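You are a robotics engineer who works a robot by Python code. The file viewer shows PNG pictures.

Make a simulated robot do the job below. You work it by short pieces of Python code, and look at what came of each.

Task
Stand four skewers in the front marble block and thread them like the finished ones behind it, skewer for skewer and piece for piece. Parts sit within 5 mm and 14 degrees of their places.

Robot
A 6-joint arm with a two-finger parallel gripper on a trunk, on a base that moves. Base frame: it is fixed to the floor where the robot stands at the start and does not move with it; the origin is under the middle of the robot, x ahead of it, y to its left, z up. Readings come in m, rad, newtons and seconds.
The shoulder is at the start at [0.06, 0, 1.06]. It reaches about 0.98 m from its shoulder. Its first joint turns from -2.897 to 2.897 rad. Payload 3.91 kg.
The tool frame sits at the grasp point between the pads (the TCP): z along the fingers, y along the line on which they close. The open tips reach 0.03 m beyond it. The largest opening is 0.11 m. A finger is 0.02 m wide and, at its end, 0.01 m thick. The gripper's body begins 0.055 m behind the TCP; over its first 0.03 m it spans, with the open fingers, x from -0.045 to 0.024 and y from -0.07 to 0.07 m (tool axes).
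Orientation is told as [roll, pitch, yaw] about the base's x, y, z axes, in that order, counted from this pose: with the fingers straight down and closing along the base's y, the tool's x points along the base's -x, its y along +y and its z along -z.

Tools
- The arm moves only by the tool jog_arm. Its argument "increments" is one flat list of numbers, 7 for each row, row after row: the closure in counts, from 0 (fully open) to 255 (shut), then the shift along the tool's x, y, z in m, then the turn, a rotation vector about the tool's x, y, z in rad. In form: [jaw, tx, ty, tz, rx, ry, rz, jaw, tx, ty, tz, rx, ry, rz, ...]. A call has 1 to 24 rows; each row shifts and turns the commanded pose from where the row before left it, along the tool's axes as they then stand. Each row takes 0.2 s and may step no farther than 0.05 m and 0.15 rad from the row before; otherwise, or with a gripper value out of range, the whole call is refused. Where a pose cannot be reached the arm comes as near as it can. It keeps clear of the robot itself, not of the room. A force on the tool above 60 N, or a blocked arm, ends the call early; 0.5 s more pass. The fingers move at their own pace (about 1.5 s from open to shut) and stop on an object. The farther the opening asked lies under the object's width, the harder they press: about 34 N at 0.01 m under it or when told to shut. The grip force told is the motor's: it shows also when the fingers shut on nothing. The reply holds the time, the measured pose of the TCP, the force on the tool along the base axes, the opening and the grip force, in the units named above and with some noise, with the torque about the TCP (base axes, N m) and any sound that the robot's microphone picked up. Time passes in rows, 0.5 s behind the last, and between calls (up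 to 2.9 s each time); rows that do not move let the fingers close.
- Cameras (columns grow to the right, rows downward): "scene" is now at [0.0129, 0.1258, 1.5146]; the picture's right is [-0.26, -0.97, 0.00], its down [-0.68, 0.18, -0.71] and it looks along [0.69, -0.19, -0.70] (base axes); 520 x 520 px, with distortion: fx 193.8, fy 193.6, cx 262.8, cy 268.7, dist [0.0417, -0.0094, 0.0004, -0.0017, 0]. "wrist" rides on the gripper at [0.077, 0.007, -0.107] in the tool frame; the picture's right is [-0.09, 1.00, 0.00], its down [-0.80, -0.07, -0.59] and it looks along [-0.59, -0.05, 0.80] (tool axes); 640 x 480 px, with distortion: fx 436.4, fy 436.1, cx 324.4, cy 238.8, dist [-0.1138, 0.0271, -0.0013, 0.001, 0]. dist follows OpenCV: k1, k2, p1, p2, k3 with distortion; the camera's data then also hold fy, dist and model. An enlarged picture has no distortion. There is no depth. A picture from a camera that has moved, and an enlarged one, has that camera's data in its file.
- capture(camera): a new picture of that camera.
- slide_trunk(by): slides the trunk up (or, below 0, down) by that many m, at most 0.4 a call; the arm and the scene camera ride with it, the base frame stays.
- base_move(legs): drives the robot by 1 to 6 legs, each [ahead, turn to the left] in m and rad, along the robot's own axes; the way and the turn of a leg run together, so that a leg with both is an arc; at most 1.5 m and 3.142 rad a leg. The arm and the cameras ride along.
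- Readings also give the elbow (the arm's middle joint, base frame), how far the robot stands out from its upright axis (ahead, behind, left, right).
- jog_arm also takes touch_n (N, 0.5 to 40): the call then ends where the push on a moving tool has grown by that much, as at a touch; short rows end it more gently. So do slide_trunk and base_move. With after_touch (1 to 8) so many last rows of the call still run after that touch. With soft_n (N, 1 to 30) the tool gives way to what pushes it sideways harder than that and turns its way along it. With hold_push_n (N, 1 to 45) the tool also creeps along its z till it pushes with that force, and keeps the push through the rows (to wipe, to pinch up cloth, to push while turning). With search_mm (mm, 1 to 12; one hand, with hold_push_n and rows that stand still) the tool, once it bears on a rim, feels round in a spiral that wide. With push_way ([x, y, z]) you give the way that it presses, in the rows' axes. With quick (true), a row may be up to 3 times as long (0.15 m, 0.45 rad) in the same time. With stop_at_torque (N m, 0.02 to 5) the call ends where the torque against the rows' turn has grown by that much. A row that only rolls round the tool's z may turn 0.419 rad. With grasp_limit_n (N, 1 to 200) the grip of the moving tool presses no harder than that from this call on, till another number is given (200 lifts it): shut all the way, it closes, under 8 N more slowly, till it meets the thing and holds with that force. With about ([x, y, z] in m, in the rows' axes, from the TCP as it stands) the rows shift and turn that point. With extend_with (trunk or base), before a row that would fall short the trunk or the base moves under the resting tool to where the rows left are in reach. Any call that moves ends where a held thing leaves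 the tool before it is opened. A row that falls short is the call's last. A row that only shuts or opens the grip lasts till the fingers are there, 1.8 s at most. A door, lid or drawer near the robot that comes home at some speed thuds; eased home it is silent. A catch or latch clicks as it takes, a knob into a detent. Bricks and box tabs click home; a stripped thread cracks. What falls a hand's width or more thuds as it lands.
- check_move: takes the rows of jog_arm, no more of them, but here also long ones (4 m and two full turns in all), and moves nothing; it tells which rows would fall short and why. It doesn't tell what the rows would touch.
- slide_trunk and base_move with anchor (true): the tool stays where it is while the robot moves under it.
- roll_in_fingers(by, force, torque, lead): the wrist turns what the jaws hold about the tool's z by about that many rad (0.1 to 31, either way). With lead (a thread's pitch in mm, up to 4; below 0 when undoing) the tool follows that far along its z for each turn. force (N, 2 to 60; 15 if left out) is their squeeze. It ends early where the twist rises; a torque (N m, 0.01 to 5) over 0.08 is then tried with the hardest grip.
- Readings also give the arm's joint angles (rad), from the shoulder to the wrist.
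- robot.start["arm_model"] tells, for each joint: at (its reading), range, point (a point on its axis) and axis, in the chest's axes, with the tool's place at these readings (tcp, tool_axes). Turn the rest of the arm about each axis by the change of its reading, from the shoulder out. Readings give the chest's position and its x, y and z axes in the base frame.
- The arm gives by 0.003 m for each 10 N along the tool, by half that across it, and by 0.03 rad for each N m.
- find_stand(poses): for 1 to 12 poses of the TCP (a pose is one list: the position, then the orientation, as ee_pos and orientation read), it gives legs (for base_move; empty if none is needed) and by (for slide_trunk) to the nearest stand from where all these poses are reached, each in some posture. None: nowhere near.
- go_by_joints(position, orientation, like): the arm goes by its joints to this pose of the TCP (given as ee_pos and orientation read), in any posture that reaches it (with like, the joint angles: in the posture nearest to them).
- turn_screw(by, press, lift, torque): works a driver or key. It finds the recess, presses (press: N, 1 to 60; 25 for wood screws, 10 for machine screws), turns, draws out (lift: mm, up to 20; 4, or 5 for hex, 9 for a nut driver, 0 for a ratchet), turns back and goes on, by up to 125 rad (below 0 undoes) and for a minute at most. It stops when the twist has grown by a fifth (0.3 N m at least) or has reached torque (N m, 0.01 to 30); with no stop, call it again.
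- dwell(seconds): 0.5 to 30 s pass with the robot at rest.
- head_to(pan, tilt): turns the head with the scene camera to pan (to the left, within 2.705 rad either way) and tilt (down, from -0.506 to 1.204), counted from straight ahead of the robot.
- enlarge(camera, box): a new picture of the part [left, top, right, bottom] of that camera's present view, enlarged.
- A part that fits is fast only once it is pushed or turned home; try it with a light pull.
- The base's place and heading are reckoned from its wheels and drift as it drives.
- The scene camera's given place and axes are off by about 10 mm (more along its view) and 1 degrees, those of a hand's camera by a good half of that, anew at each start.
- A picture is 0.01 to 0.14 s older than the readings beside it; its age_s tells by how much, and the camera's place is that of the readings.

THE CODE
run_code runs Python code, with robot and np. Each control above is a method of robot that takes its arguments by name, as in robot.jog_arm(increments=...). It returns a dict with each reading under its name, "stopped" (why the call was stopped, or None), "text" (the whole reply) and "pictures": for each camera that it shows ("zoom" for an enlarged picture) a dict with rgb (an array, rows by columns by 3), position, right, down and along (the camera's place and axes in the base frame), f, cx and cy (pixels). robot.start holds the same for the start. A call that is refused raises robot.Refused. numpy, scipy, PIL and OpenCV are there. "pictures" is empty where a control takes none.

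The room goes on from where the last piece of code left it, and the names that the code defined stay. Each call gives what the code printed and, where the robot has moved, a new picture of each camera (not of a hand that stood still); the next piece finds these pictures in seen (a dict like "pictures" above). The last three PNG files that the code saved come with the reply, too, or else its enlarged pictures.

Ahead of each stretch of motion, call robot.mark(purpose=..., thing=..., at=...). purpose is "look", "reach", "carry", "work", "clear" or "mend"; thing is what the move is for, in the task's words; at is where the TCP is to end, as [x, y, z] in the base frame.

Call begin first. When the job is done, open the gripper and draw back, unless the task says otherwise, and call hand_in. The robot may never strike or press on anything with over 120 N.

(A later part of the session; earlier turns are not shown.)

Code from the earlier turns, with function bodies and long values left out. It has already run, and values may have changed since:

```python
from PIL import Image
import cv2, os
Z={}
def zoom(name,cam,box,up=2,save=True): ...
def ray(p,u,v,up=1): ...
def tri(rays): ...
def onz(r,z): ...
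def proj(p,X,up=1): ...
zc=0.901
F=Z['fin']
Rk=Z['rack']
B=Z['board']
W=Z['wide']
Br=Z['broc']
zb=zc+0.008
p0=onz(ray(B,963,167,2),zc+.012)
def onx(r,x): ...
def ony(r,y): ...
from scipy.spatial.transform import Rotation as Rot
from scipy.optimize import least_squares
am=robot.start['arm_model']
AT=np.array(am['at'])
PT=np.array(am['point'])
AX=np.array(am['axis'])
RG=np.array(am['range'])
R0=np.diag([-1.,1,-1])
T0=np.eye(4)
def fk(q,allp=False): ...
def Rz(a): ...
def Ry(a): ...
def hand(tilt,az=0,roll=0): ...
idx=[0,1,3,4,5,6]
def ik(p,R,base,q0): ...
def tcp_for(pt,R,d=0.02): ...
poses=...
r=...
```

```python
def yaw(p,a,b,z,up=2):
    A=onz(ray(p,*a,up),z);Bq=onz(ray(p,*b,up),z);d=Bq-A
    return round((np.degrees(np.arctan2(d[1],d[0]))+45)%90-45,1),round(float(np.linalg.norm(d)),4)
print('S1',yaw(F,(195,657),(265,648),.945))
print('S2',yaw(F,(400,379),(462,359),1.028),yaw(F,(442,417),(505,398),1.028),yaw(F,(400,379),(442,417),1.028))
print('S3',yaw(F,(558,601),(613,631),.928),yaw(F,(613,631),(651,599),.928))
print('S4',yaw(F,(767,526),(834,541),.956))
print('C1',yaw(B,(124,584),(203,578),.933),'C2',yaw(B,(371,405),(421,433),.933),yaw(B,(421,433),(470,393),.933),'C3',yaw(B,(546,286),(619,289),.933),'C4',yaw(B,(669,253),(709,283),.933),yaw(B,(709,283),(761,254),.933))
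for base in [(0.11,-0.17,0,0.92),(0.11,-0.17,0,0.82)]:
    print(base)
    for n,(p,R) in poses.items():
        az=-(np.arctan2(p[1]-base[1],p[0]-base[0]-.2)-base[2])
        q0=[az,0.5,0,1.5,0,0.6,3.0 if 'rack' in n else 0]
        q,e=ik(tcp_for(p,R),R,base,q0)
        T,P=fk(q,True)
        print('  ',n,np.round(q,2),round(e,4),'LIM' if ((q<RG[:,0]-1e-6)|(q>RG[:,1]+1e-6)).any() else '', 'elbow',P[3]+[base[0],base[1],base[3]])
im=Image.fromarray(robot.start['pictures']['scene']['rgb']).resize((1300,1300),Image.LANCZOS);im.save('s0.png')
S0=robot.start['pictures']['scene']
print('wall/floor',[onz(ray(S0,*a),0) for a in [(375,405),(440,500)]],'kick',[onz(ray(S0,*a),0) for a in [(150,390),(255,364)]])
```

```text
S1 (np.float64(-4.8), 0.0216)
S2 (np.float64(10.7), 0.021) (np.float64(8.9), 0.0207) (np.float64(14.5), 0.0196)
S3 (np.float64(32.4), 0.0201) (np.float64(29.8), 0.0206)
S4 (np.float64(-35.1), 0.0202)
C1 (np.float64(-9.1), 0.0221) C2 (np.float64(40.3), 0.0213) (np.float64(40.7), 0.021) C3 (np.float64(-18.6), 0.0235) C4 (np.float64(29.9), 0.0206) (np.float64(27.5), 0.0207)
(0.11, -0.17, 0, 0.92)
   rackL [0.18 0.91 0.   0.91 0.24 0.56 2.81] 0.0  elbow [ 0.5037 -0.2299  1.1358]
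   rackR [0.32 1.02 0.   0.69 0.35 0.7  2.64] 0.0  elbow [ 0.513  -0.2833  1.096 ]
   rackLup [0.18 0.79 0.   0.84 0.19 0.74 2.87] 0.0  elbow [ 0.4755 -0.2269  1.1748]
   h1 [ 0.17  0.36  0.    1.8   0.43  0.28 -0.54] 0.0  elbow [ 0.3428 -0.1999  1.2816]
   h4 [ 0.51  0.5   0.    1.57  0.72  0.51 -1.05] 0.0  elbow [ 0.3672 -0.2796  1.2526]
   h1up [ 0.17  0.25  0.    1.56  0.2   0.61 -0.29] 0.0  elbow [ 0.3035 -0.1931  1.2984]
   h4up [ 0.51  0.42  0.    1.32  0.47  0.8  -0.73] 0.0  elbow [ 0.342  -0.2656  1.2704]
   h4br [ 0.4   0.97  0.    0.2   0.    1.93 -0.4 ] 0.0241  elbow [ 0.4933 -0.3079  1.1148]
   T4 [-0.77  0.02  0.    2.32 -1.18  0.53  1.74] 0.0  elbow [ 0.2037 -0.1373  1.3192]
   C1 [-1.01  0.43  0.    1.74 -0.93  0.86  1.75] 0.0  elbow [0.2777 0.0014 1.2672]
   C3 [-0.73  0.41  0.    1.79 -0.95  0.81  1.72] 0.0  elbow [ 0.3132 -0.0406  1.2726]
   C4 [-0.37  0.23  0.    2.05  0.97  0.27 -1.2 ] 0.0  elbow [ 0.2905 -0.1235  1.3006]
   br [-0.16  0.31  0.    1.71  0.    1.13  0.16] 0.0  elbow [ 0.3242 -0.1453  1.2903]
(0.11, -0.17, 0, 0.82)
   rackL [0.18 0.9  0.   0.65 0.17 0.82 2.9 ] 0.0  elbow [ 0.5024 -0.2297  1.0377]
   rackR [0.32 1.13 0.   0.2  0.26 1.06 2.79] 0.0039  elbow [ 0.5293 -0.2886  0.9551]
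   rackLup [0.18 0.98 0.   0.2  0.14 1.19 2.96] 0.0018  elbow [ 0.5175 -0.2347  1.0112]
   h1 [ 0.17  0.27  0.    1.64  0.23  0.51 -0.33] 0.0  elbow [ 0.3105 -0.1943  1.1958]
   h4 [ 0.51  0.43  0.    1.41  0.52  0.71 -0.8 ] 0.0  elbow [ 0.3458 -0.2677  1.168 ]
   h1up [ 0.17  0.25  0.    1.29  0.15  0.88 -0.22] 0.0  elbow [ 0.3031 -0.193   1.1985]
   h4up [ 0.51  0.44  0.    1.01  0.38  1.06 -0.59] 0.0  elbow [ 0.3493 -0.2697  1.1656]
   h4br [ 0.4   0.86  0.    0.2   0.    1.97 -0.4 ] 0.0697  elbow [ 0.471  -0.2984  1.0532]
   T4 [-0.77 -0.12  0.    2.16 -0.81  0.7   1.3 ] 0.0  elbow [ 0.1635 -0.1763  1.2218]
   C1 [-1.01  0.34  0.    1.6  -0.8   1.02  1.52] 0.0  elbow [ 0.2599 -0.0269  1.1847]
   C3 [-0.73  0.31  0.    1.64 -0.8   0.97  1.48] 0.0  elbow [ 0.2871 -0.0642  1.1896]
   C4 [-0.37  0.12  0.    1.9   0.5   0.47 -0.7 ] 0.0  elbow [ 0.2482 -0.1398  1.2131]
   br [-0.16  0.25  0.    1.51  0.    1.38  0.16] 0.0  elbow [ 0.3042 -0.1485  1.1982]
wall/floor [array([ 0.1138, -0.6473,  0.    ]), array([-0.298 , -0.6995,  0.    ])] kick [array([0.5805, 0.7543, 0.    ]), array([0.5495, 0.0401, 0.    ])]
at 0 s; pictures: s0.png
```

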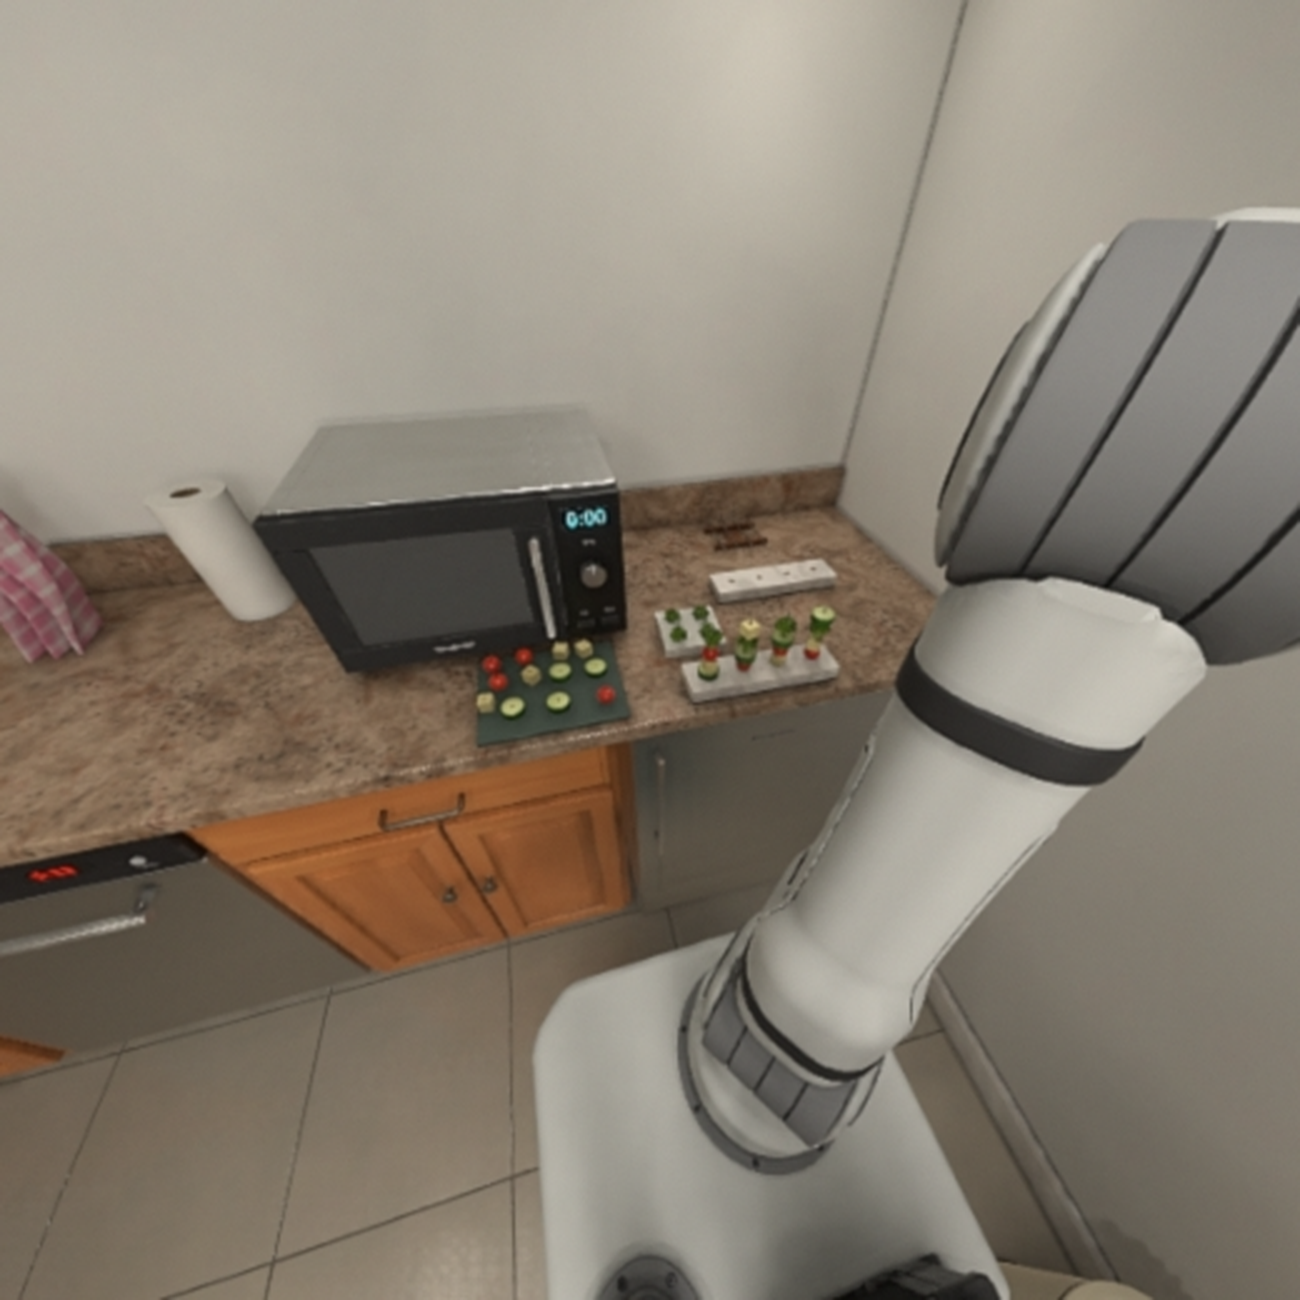

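```python
zoom('corner','scene',[340,380,520,520])
for z in (0.85,0.9):
    print(z,[onz(ray(S0,*a,2.5),z) for a in [(535,1050),(570,985),(730,937),(900,1060),(1000,1290),(548,1295)]])
for z in (0,0.2,0.4,0.6):
    print(z,[onz(ray(S0,*a,2.5),z) for a in [(1000,1265),(1100,1280),(1180,1297)]])
print(robot.find_stand(poses=[[1.01,-.4,.94,0,-0.785,0],[.55,.065,.935,0,-.73,0]]))
```

```text
corner 2.96 times; it has an f, cx and cy of its own 574.2 -220.8 -258.7 (520, 520, 3)
0.85 [array([0.1412, 0.2275, 0.85  ]), array([0.1903, 0.1838, 0.85  ]), array([ 0.1886, -0.0154,  0.85  ]), array([ 0.0324, -0.1469,  0.85  ]), array([-0.1189, -0.1362,  0.85  ]), array([-0.0232,  0.229 ,  0.85  ])]
0.9 [array([0.1316, 0.2199, 0.9   ]), array([0.177 , 0.1794, 0.9   ]), array([ 0.1754, -0.0048,  0.9   ]), array([ 0.0309, -0.1263,  0.9   ]), array([-0.1089, -0.1165,  0.9   ]), array([-0.0204,  0.2212,  0.9   ])]
0 [array([-0.2619, -0.4937,  0.    ]), array([-0.3272, -0.6661,  0.    ]), array([-0.3849, -0.7955,  0.    ])]
0.2 [array([-0.2256, -0.4119,  0.2   ]), array([-0.2823, -0.5616,  0.2   ]), array([-0.3324, -0.6738,  0.2   ])]
0.4 [array([-0.1893, -0.3301,  0.4   ]), array([-0.2374, -0.457 ,  0.4   ]), array([-0.2799, -0.5522,  0.4   ])]
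0.6 [array([-0.153 , -0.2483,  0.6   ]), array([-0.1925, -0.3524,  0.6   ]), array([-0.2273, -0.4305,  0.6   ])]
{'stopped': None, 'text': 'legs: [[0.0, -1.107], [0.3354, 0.0], [0.0, 1.107]]\nby: 0.0', 'legs': [[0.0, -1.107], [0.3354, 0.0], [0.0, 1.107]], 'by': 0.0, 'pictures': {}}
at 0 s; pictures: scene, wrist, corner.png
```

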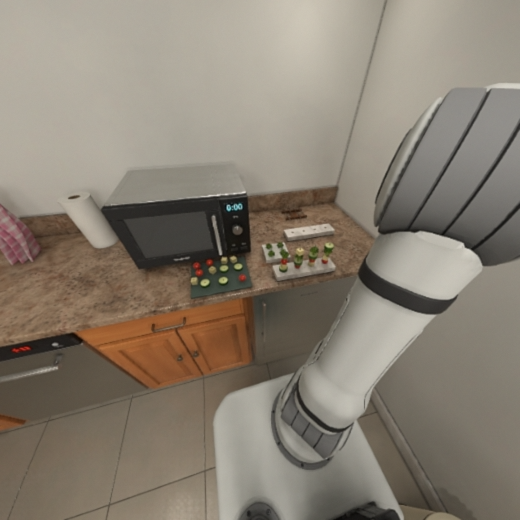

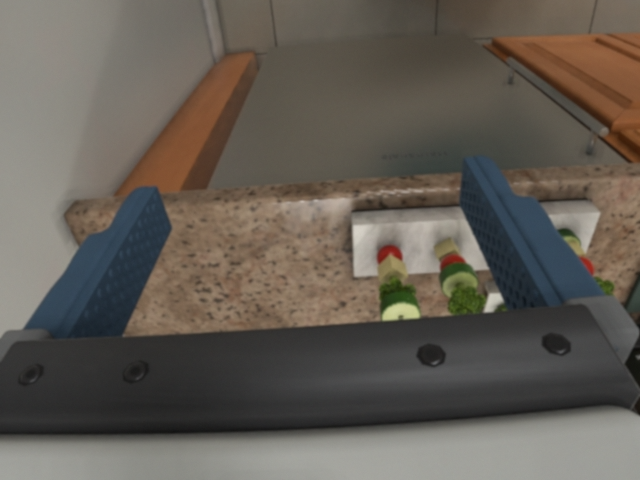

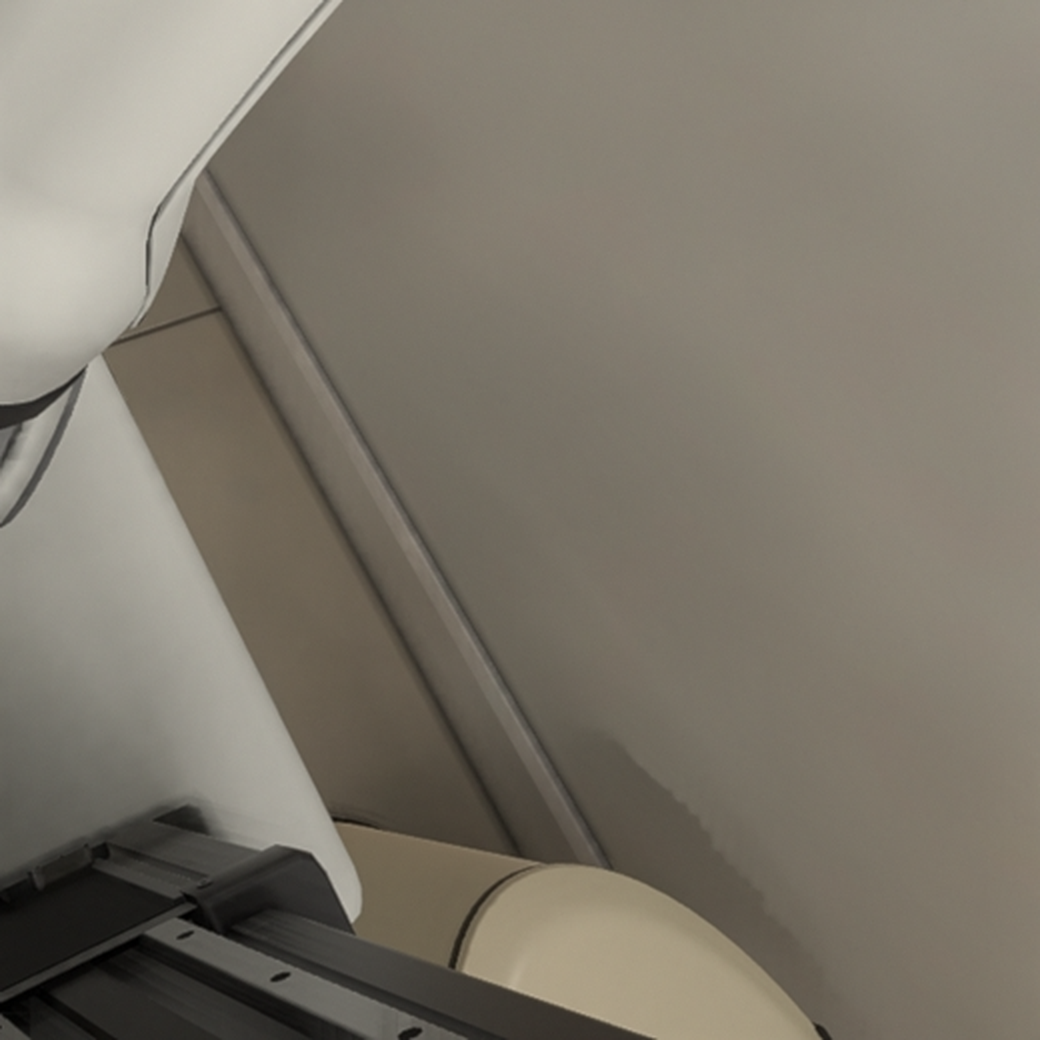

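```python
from scipy.spatial.transform import Slerp
from scipy.interpolate import PchipInterpolator
import pickle
def R_of(o): return Rot.from_euler('xyz',o).as_matrix()@R0
def o_of(R): return Rot.from_matrix(R@R0.T).as_euler('xyz')
def cnt(gap): return float(np.clip(255*(1-gap/0.11),0,255))
ST={'p':np.array(robot.start['ee_pos']),'R':R_of(robot.start['orientation']),'gap':0.11}
LOG=[]
def plan(wps,vmax=0.045,wmax=0.135,blend=0.04,p0=None,Rs=None,g0=None,ease=2.0,vend=None):
    """wps: list of (p,R,gap); rounded polyline, eased at both ends"""
    P=[ST['p'] if p0 is None else p0];Q=[ST['R'] if Rs is None else Rs];G=[ST['gap'] if g0 is None else g0]
    for p,R,g in wps:
        P.append(np.array(p,float));Q.append(Q[-1] if R is None else R);G.append(G[-1] if g is None else g)
    P=np.array(P);n=len(P)-1
    dl=np.linalg.norm(np.diff(P,axis=0),axis=1)
    dr=np.array([np.linalg.norm(Rot.from_matrix(Q[i].T@Q[i+1]).as_rotvec()) for i in range(n)])
    L=np.maximum(np.maximum(dl/vmax,dr/wmax),1e-3);S=np.r_[0,np.cumsum(L)]
    sl=Slerp(S,Rot.from_matrix(Q))
    def lin(s): return np.array([np.interp(s,S,P[:,k]) for k in range(3)])
    bl=blend if np.ndim(blend) else [blend]*(n-1)
    def pos(s):
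        for i in range(1,n):
            a=min(bl[i-1]/max(dl[i-1],1e-6),.5)*L[i-1];b=min(bl[i-1]/max(dl[i],1e-6),.5)*L[i]
            if S[i]-a<s<S[i]+b:
                t=(s-S[i]+a)/(a+b);t=(2*a*t if False else t)
                # quadratic bezier, param chosen so that s runs evenly
                c=[b-a,2*a,-(s-S[i]+a)];t=-c[2]/c[1] if abs(c[0])<1e-9 else (-c[1]+np.sqrt(c[1]**2-4*c[0]*c[2]))/(2*c[0])
                return (1-t)**2*lin(S[i]-a)+2*t*(1-t)*P[i]+t*t*lin(S[i]+b)
        return lin(s)
    tot=S[-1];N=max(int(np.ceil(tot+ease)),2)
    while True:
        k=np.arange(N)+.5;w=np.minimum(1,np.minimum(k/ease,(N-k)/(vend or ease)));
        if w.sum()>=tot-1e-9: break
        N+=1
    ss=np.minimum(np.cumsum(w)/w.sum()*tot,tot)
    return [(pos(s),sl(s).as_matrix(),float(np.interp(s,S,G))) for s in ss]
def rows_of(path,p=None,R=None):
    p=ST['p'] if p is None else p;R=ST['R'] if R is None else R;out=[]
    for q,Q,g in path:
        out.append([cnt(g),*(R.T@(q-p)),*Rot.from_matrix(R.T@Q).as_rotvec()]);p,R=q,Q
    return np.array(out)
def show(r):
    p=np.array(r['ee_pos']);R=R_of(r['orientation'])
    print('t',r['clock'],'pos',p,'err mm',np.round((p-ST['p'])*1e3,1),'rot err',np.round(Rot.from_matrix(R@ST['R'].T).as_rotvec(),4),'F',r['wrist_force'],'M',r['moment'],'gap',r['finger_gap'],r['grasp_force'],'q',r['joint angles'],'chest',r['chest position'],'stop',r['stopped'])
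    ex=[l for l in r['text'].split('\n') if l.split(':')[0] not in robot.start]
    if ex: print('   ',ex)
def run(path,**kw):
    global last
    nch=int(np.ceil(len(path)/24));sz=int(np.ceil(len(path)/nch))
    for i in range(0,len(path),sz):
        ch=path[i:i+sz]
        r=robot.jog_arm(increments=[float(x) for x in rows_of(ch).ravel()],**kw);last=r;LOG.append({k:v for k,v in r.items() if k!='pictures'})
        ST['p'],ST['R'],ST['gap']=ch[-1]
        show(r)
        if r['stopped']:
            ST['p']=np.array(r['ee_pos']);ST['R']=R_of(r['orientation']);break
    return r
def chk(path):
    rw=rows_of(path[::max(1,int(np.ceil(len(path)/23)))]+[path[-1]])
    print(len(path),'rows',robot.check_move(increments=[float(x) for x in rw.ravel()])['text'])
path=plan([((0.52,0.0,1.2),hand(45,0,100),0.024)])
chk(path)
robot.mark(purpose='reach',thing='skewer',at=[0.52,0.0,1.2])
r=run(path);print(r['text']);print(r['pictures'].keys())
```

```text
16 rows every row is in reach
t 4.3 pos [0.5205 0.0002 1.1982] err mm [ 0.5  0.2 -1.8] rot err [-0.0025 -0.003   0.0024] F [-0.2, 0.8, -0.6] M [-0.03, -0.03, -0.02] gap 0.0237 0.1 q [-0.002, -0.19, 0.0, 2.182, -0.005, 0.363, 1.747] chest [-0.0003, 0.0005, 1.0606] stop None
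    ["joints allow a turn about the tool's z of: [1.222, -4.712]"]
clock: 4.3
ee_pos: [0.5205, 0.0002, 1.1982]
orientation: [0.781, 0.121, -1.692]
wrist_force: [-0.2, 0.8, -0.6]
moment: [-0.03, -0.03, -0.02]
finger_gap: 0.0237
grasp_force: 0.1
joint angles: [-0.002, -0.19, 0.0, 2.182, -0.005, 0.363, 1.747]
elbow: [0.0198, -0.0029, 1.4613]
joints allow a turn about the tool's z of: [1.222, -4.712]
trunk travel left (down, up): [-0.485, 0.125]
robot x, y, heading: [0.0008, 0.0004, -0.002]
stands out: [0.558, 0.26, 0.263, 0.263]
chest position: [-0.0003, 0.0005, 1.0606]
chest axes: [[1.0, 0.0, 0.0], [0.0, 1.0, 0.0], [0.0, 0.0, 1.0]]
head pan, tilt: [-0.264, 0.775]
dict_keys([])
at 4 s; pictures: scene, wrist
```

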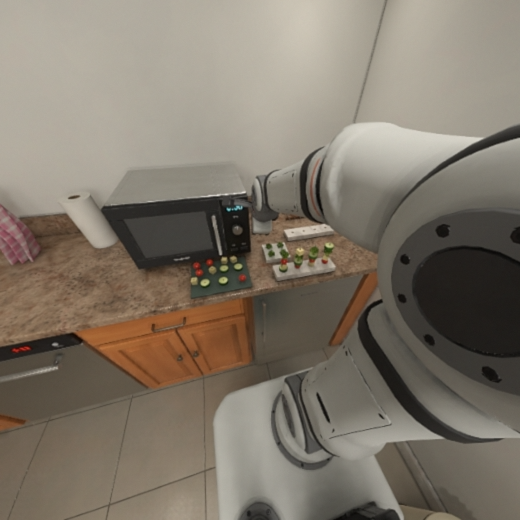

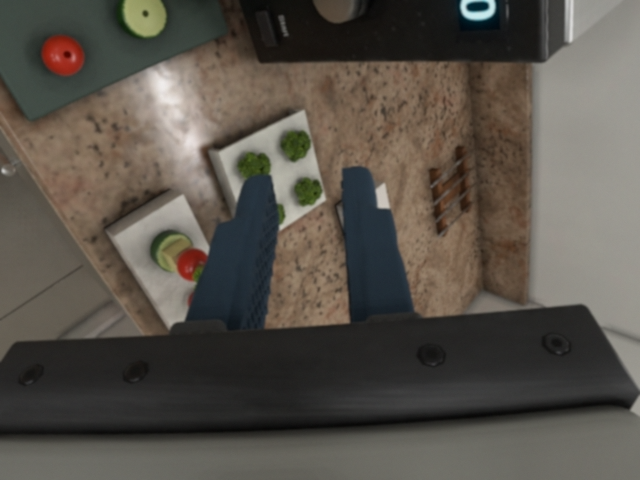

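```python
V=[]
def keep(tag,pics=None,rd=None,epoch=1):
    pics=seen if pics is None else pics;rd=last if rd is None else rd
    v={'tag':tag,'epoch':epoch,'p':np.array(rd['ee_pos']),'R':R_of(rd['orientation']),'gap':rd['finger_gap'],'cmd':(ST['p'].copy(),ST['R'].copy()),'q':rd['joint angles'],'chest':rd['chest position'],'wrist':pics.get('wrist'),'scene':pics.get('scene')}
    V.append(v);return v
keep('start',robot.start['pictures'],robot.start,0)
v=keep('front',epoch=0)
w=v['wrist'];print(v['R'].T@(w['position']-v['p']),v['R'].T@np.c_[w['right'],w['down'],w['along']])
w=V[0]['wrist'];print(V[0]['R'].T@(w['position']-V[0]['p']),V[0]['R'].T@np.c_[w['right'],w['down'],w['along']])
zoom('fing24','wrist',[170,130,450,340],save=False)
robot.mark(purpose='reach',thing='skewer',at=[0.655,-0.16,1.2])
r=robot.base_move(legs=[[0,-0.87],[0.21,0],[0,0.87]]);last=r;print(r['text'])
```

```text
[ 0.0772  0.0062 -0.1073] [[-0.0886 -0.8004 -0.593 ]
 [ 0.9961 -0.0714 -0.0525]
 [-0.0003 -0.5952  0.8035]]
[ 0.0781  0.0064 -0.1057] [[-0.0884 -0.8007 -0.5924]
 [ 0.9961 -0.0696 -0.0545]
 [ 0.0024 -0.5949  0.8037]]
fing24 2.24 times; it has an f, cx and cy of its own 975.4 353.8 248.3 (480, 640, 3)
clock: 11.2
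ee_pos: [0.6544, -0.1717, 1.2001]
orientation: [0.779, 0.125, -1.701]
wrist_force: [0.4, -0.8, 0.3]
moment: [-0.02, 0.0, -0.01]
finger_gap: 0.0237
grasp_force: 0.0
joint angles: [0.002, -0.192, 0.0, 2.18, 0.01, 0.367, 1.735]
elbow: [0.156, -0.1713, 1.4607]
trunk travel left (down, up): [-0.485, 0.125]
robot x, y, heading: [0.134, -0.1674, -0.009]
stands out: [0.557, 0.26, 0.263, 0.263]
chest position: [0.1339, -0.167, 1.0605]
chest axes: [[1.0, -0.007, 0.0003], [0.007, 1.0, -0.0004], [-0.0003, 0.0004, 1.0]]
head pan, tilt: [-0.264, 0.775]
at 11 s; pictures: scene, wrist, 021_zoom.png
```

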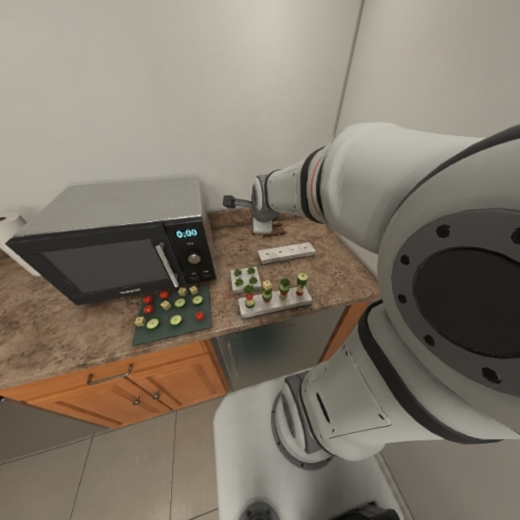

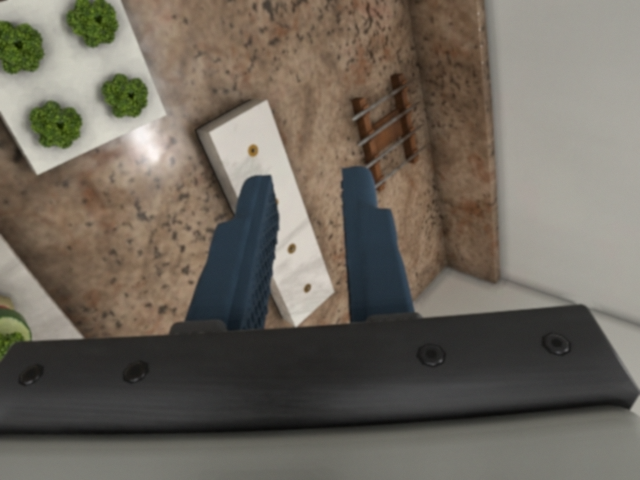

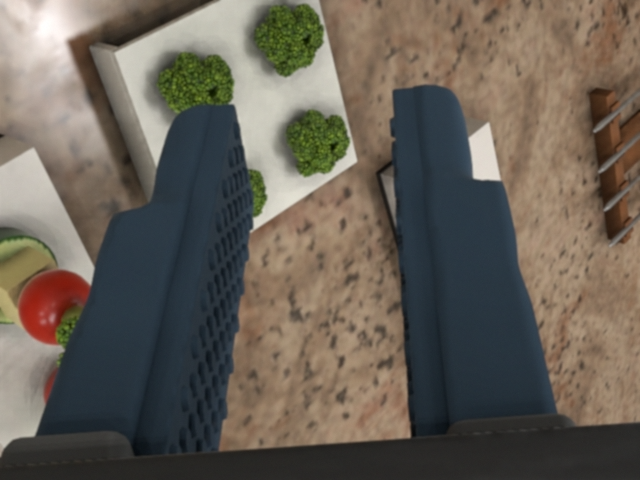

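```python
ST['p']=np.array(last['ee_pos']);ST['R']=R_of(last['orientation'])
v=keep('stand')
print(v['scene']['position'],v['scene']['along'],v['scene']['right'],v['wrist']['position'])
w=v['wrist'];print(v['R'].T@(w['position']-v['p']),v['R'].T@np.c_[w['right'],w['down'],w['along']])
zoom('hand1','scene',[215,165,300,250])
zoom('board1','scene',[128,258,218,348])
zoom('fin1','scene',[226,232,318,324])
zoom('w1a','wrist',[180,50,500,290],save=False)
```

```text
[ 0.148  -0.0422  1.5145] [ 0.6888 -0.1914 -0.6992] [-0.2673 -0.9636  0.0004] [ 0.593  -0.0962  1.2898]
[ 0.0776  0.0064 -0.1071] [[-0.0882 -0.8022 -0.5905]
 [ 0.9961 -0.0704 -0.0531]
 [ 0.001  -0.5928  0.8054]]
hand1 6.13 times; it has an f, cx and cy of its own 1188.4 292.0 632.1 (520, 520, 3)
board1 5.82 times; it has an f, cx and cy of its own 1128.0 773.1 62.3 (520, 520, 3)
fin1 5.66 times; it has an f, cx and cy of its own 1097.1 207.7 207.5 (520, 520, 3)
w1a 1.93 times; it has an f, cx and cy of its own 842.2 288.4 378.5 (480, 640, 3)
at 11 s; pictures: hand1.png, board1.png, fin1.png
```

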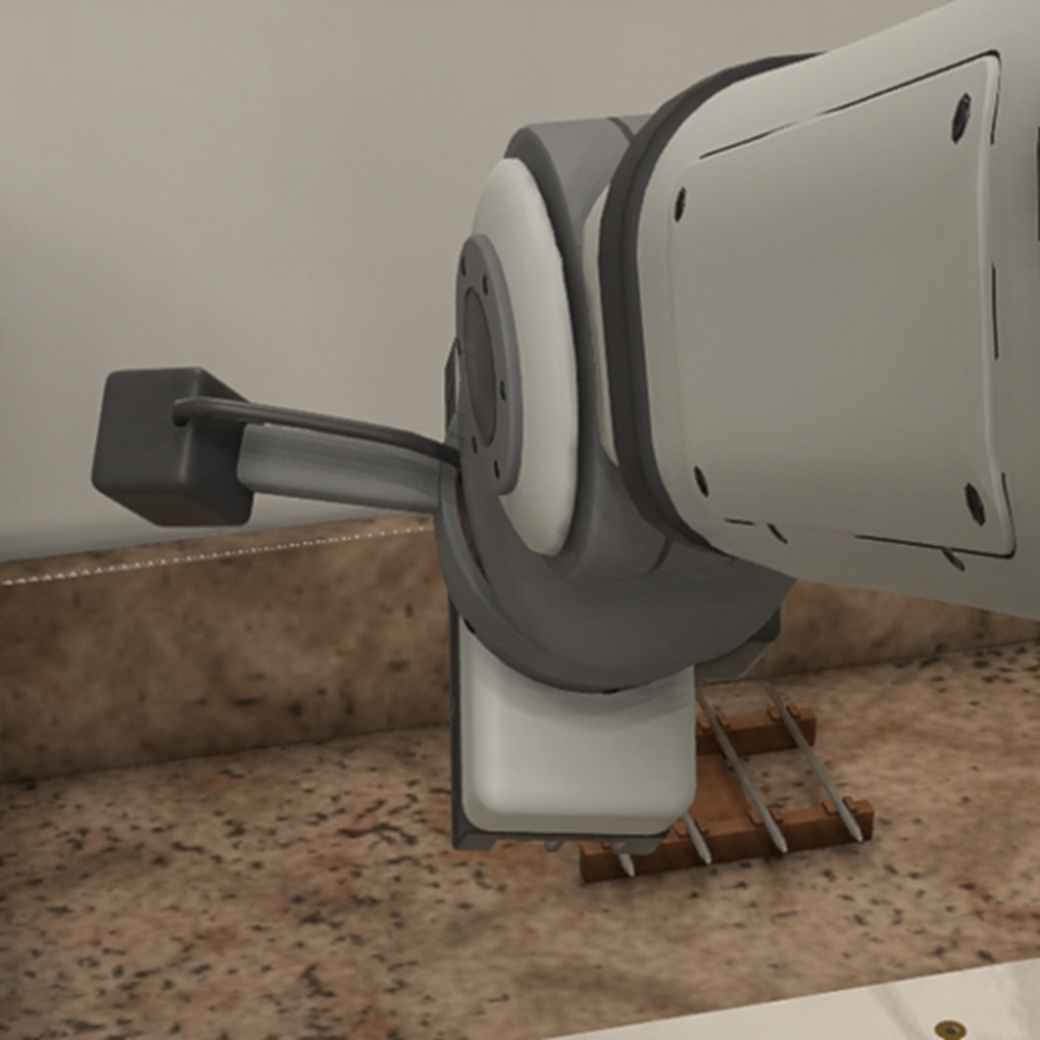

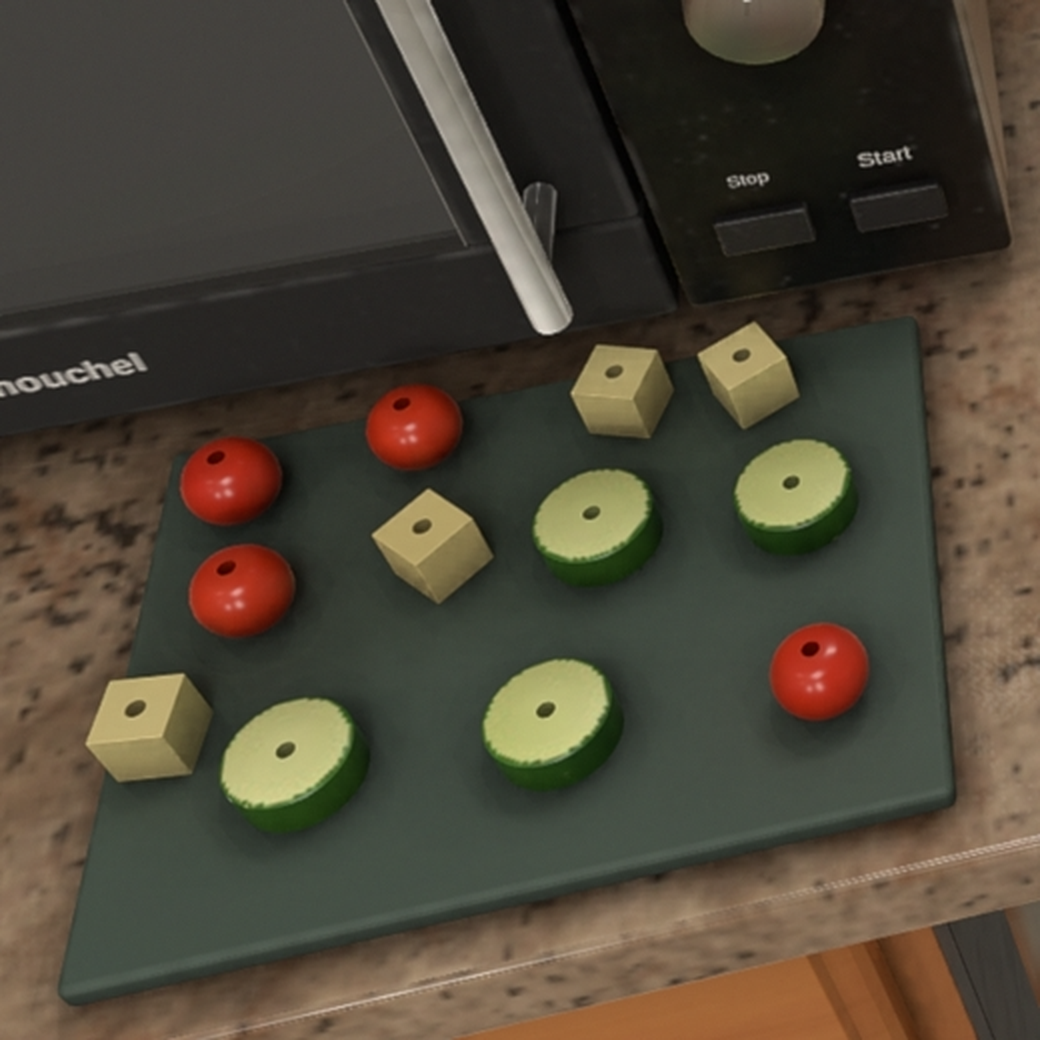

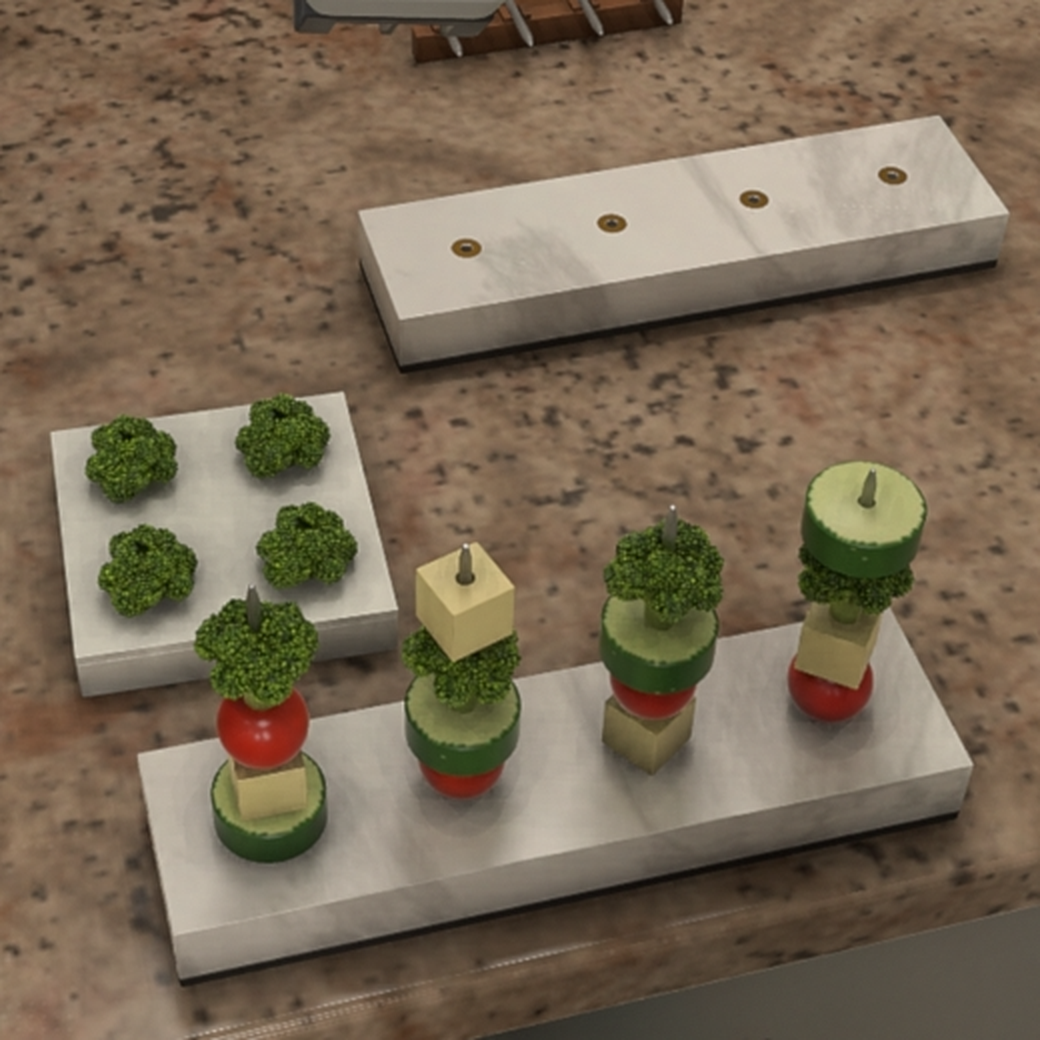

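```python
def tiles(v,wrist=True,scene=False):
    if wrist:
        v['wt']=[robot.enlarge(camera='wrist',box=b)['pictures']['zoom'] for b in ([0,0,320,240],[320,0,640,240],[0,120,320,360],[320,120,640,360])]
    if scene:
        v['st']=[robot.enlarge(camera='scene',box=b)['pictures']['zoom'] for b in ([225,200,325,300],[200,260,300,360],[280,240,380,340],[120,270,220,370])]
tiles(V[2],True,True)
V[0]['st']=[Z['fin'],Z['rack'],Z['board'],Z['wide']];V[0]['wt']=[Z['wfin'],V[0]['wrist']]
V[1]['wt']=[V[1]['wrist'],Z['fing24']]
for t in V[2]['wt']+V[2]['st']: print(t['position'],t['along'],t['f'],t['cx'],t['cy'])
CAL={'W':np.zeros(6),'S':np.zeros(6),'E':np.zeros(3),'z':0.901}
def camR(p):
    return Rot.from_matrix(np.c_[p['right'],p['down'],p['along']]).as_matrix()
def fix(p,cam,epoch=1,cal=None,dv=None):
    cal=CAL if cal is None else cal
    d=cal['W'] if cam=='w' else cal['S']
    R=camR(p);o=np.array(p['position'])+R@d[:3];R=R@Rot.from_rotvec(d[3:]).as_matrix()
    if dv is not None: o=o+dv[:3];R=Rot.from_rotvec(dv[3:]).as_matrix()@R
    if epoch==0:
        Q=Rz(cal['E'][2]);o=Q@o+[cal['E'][0],cal['E'][1],0];R=Q@R
    q=dict(p);q.update(position=o,right=R[:,0],down=R[:,1],along=R[:,2]);return q
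def projN(p,X):
    q=np.asarray(X)-p['position'];zz=q@p['along'];x=q@p['right']/zz;y=q@p['down']/zz
    if p.get('dist') is not None:
        k1,k2,p1,p2,k3=p['dist']; r2=np.minimum(x*x+y*y,4); s=1+k1*r2+k2*r2*r2
        x,y=x*s+2*p1*x*y+p2*(r2+2*x*x), y*s+p1*(r2+2*y*y)+2*p2*x*y
    return np.stack([p['cx']+p['f']*x,p['cy']+p.get('fy',p['f'])*y],-1),zz
X0,X1,Y0,Y1,RES=0.49,1.13,-0.67,0.35,0.0007
gx=np.arange(X1,X0,-RES);gy=np.arange(Y1,Y0,-RES)
def ortho(pics,cam,epoch,z=None):
    z=CAL['z'] if z is None else z
    G=np.stack(np.broadcast_arrays(gx[:,None],gy[None,:],np.array(z)),-1)
    out=np.zeros(G.shape[:2]+(3,),np.uint8);m=np.zeros(G.shape[:2],bool)
    for p in sorted(pics,key=lambda p:p['f']):
        uv,zz=projN(fix(p,cam,epoch),G);h,w=p['rgb'].shape[:2]
        ok=(zz>0.02)&(uv[...,0]>1)&(uv[...,0]<w-2)&(uv[...,1]>1)&(uv[...,1]<h-2)
        im=cv2.remap(p['rgb'],uv[...,0].astype('f4'),uv[...,1].astype('f4'),cv2.INTER_CUBIC)
        out[ok]=im[ok];m|=ok
    return out,m
a,_=ortho(V[2]['wt'],'w',1);b,_=ortho(V[2]['st'],'s',1)
Image.fromarray(np.vstack([a,b])).save('o.png')
```

```text
[ 0.593  -0.0962  1.2898] [ 0.4574 -0.574  -0.6793] 793.8 648.0 476.1
[ 0.593  -0.0962  1.2898] [ 0.4574 -0.574  -0.6793] 801.6 8.9 476.9
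[ 0.593  -0.0962  1.2898] [ 0.4574 -0.574  -0.6793] 809.4 648.1 236.5
[ 0.593  -0.0962  1.2898] [ 0.4574 -0.574  -0.6793] 816.8 8.8 236.5
[ 0.148  -0.0422  1.5145] [ 0.6888 -0.1914 -0.6992] 1009.7 196.5 356.7
[ 0.148  -0.0422  1.5145] [ 0.6888 -0.1914 -0.6992] 1012.1 325.8 46.3
[ 0.148  -0.0422  1.5145] [ 0.6888 -0.1914 -0.6992] 1011.3 -87.1 149.8
[ 0.148  -0.0422  1.5145] [ 0.6888 -0.1914 -0.6992] 1019.6 737.9 -6.5
at 11 s; pictures: o.png
```

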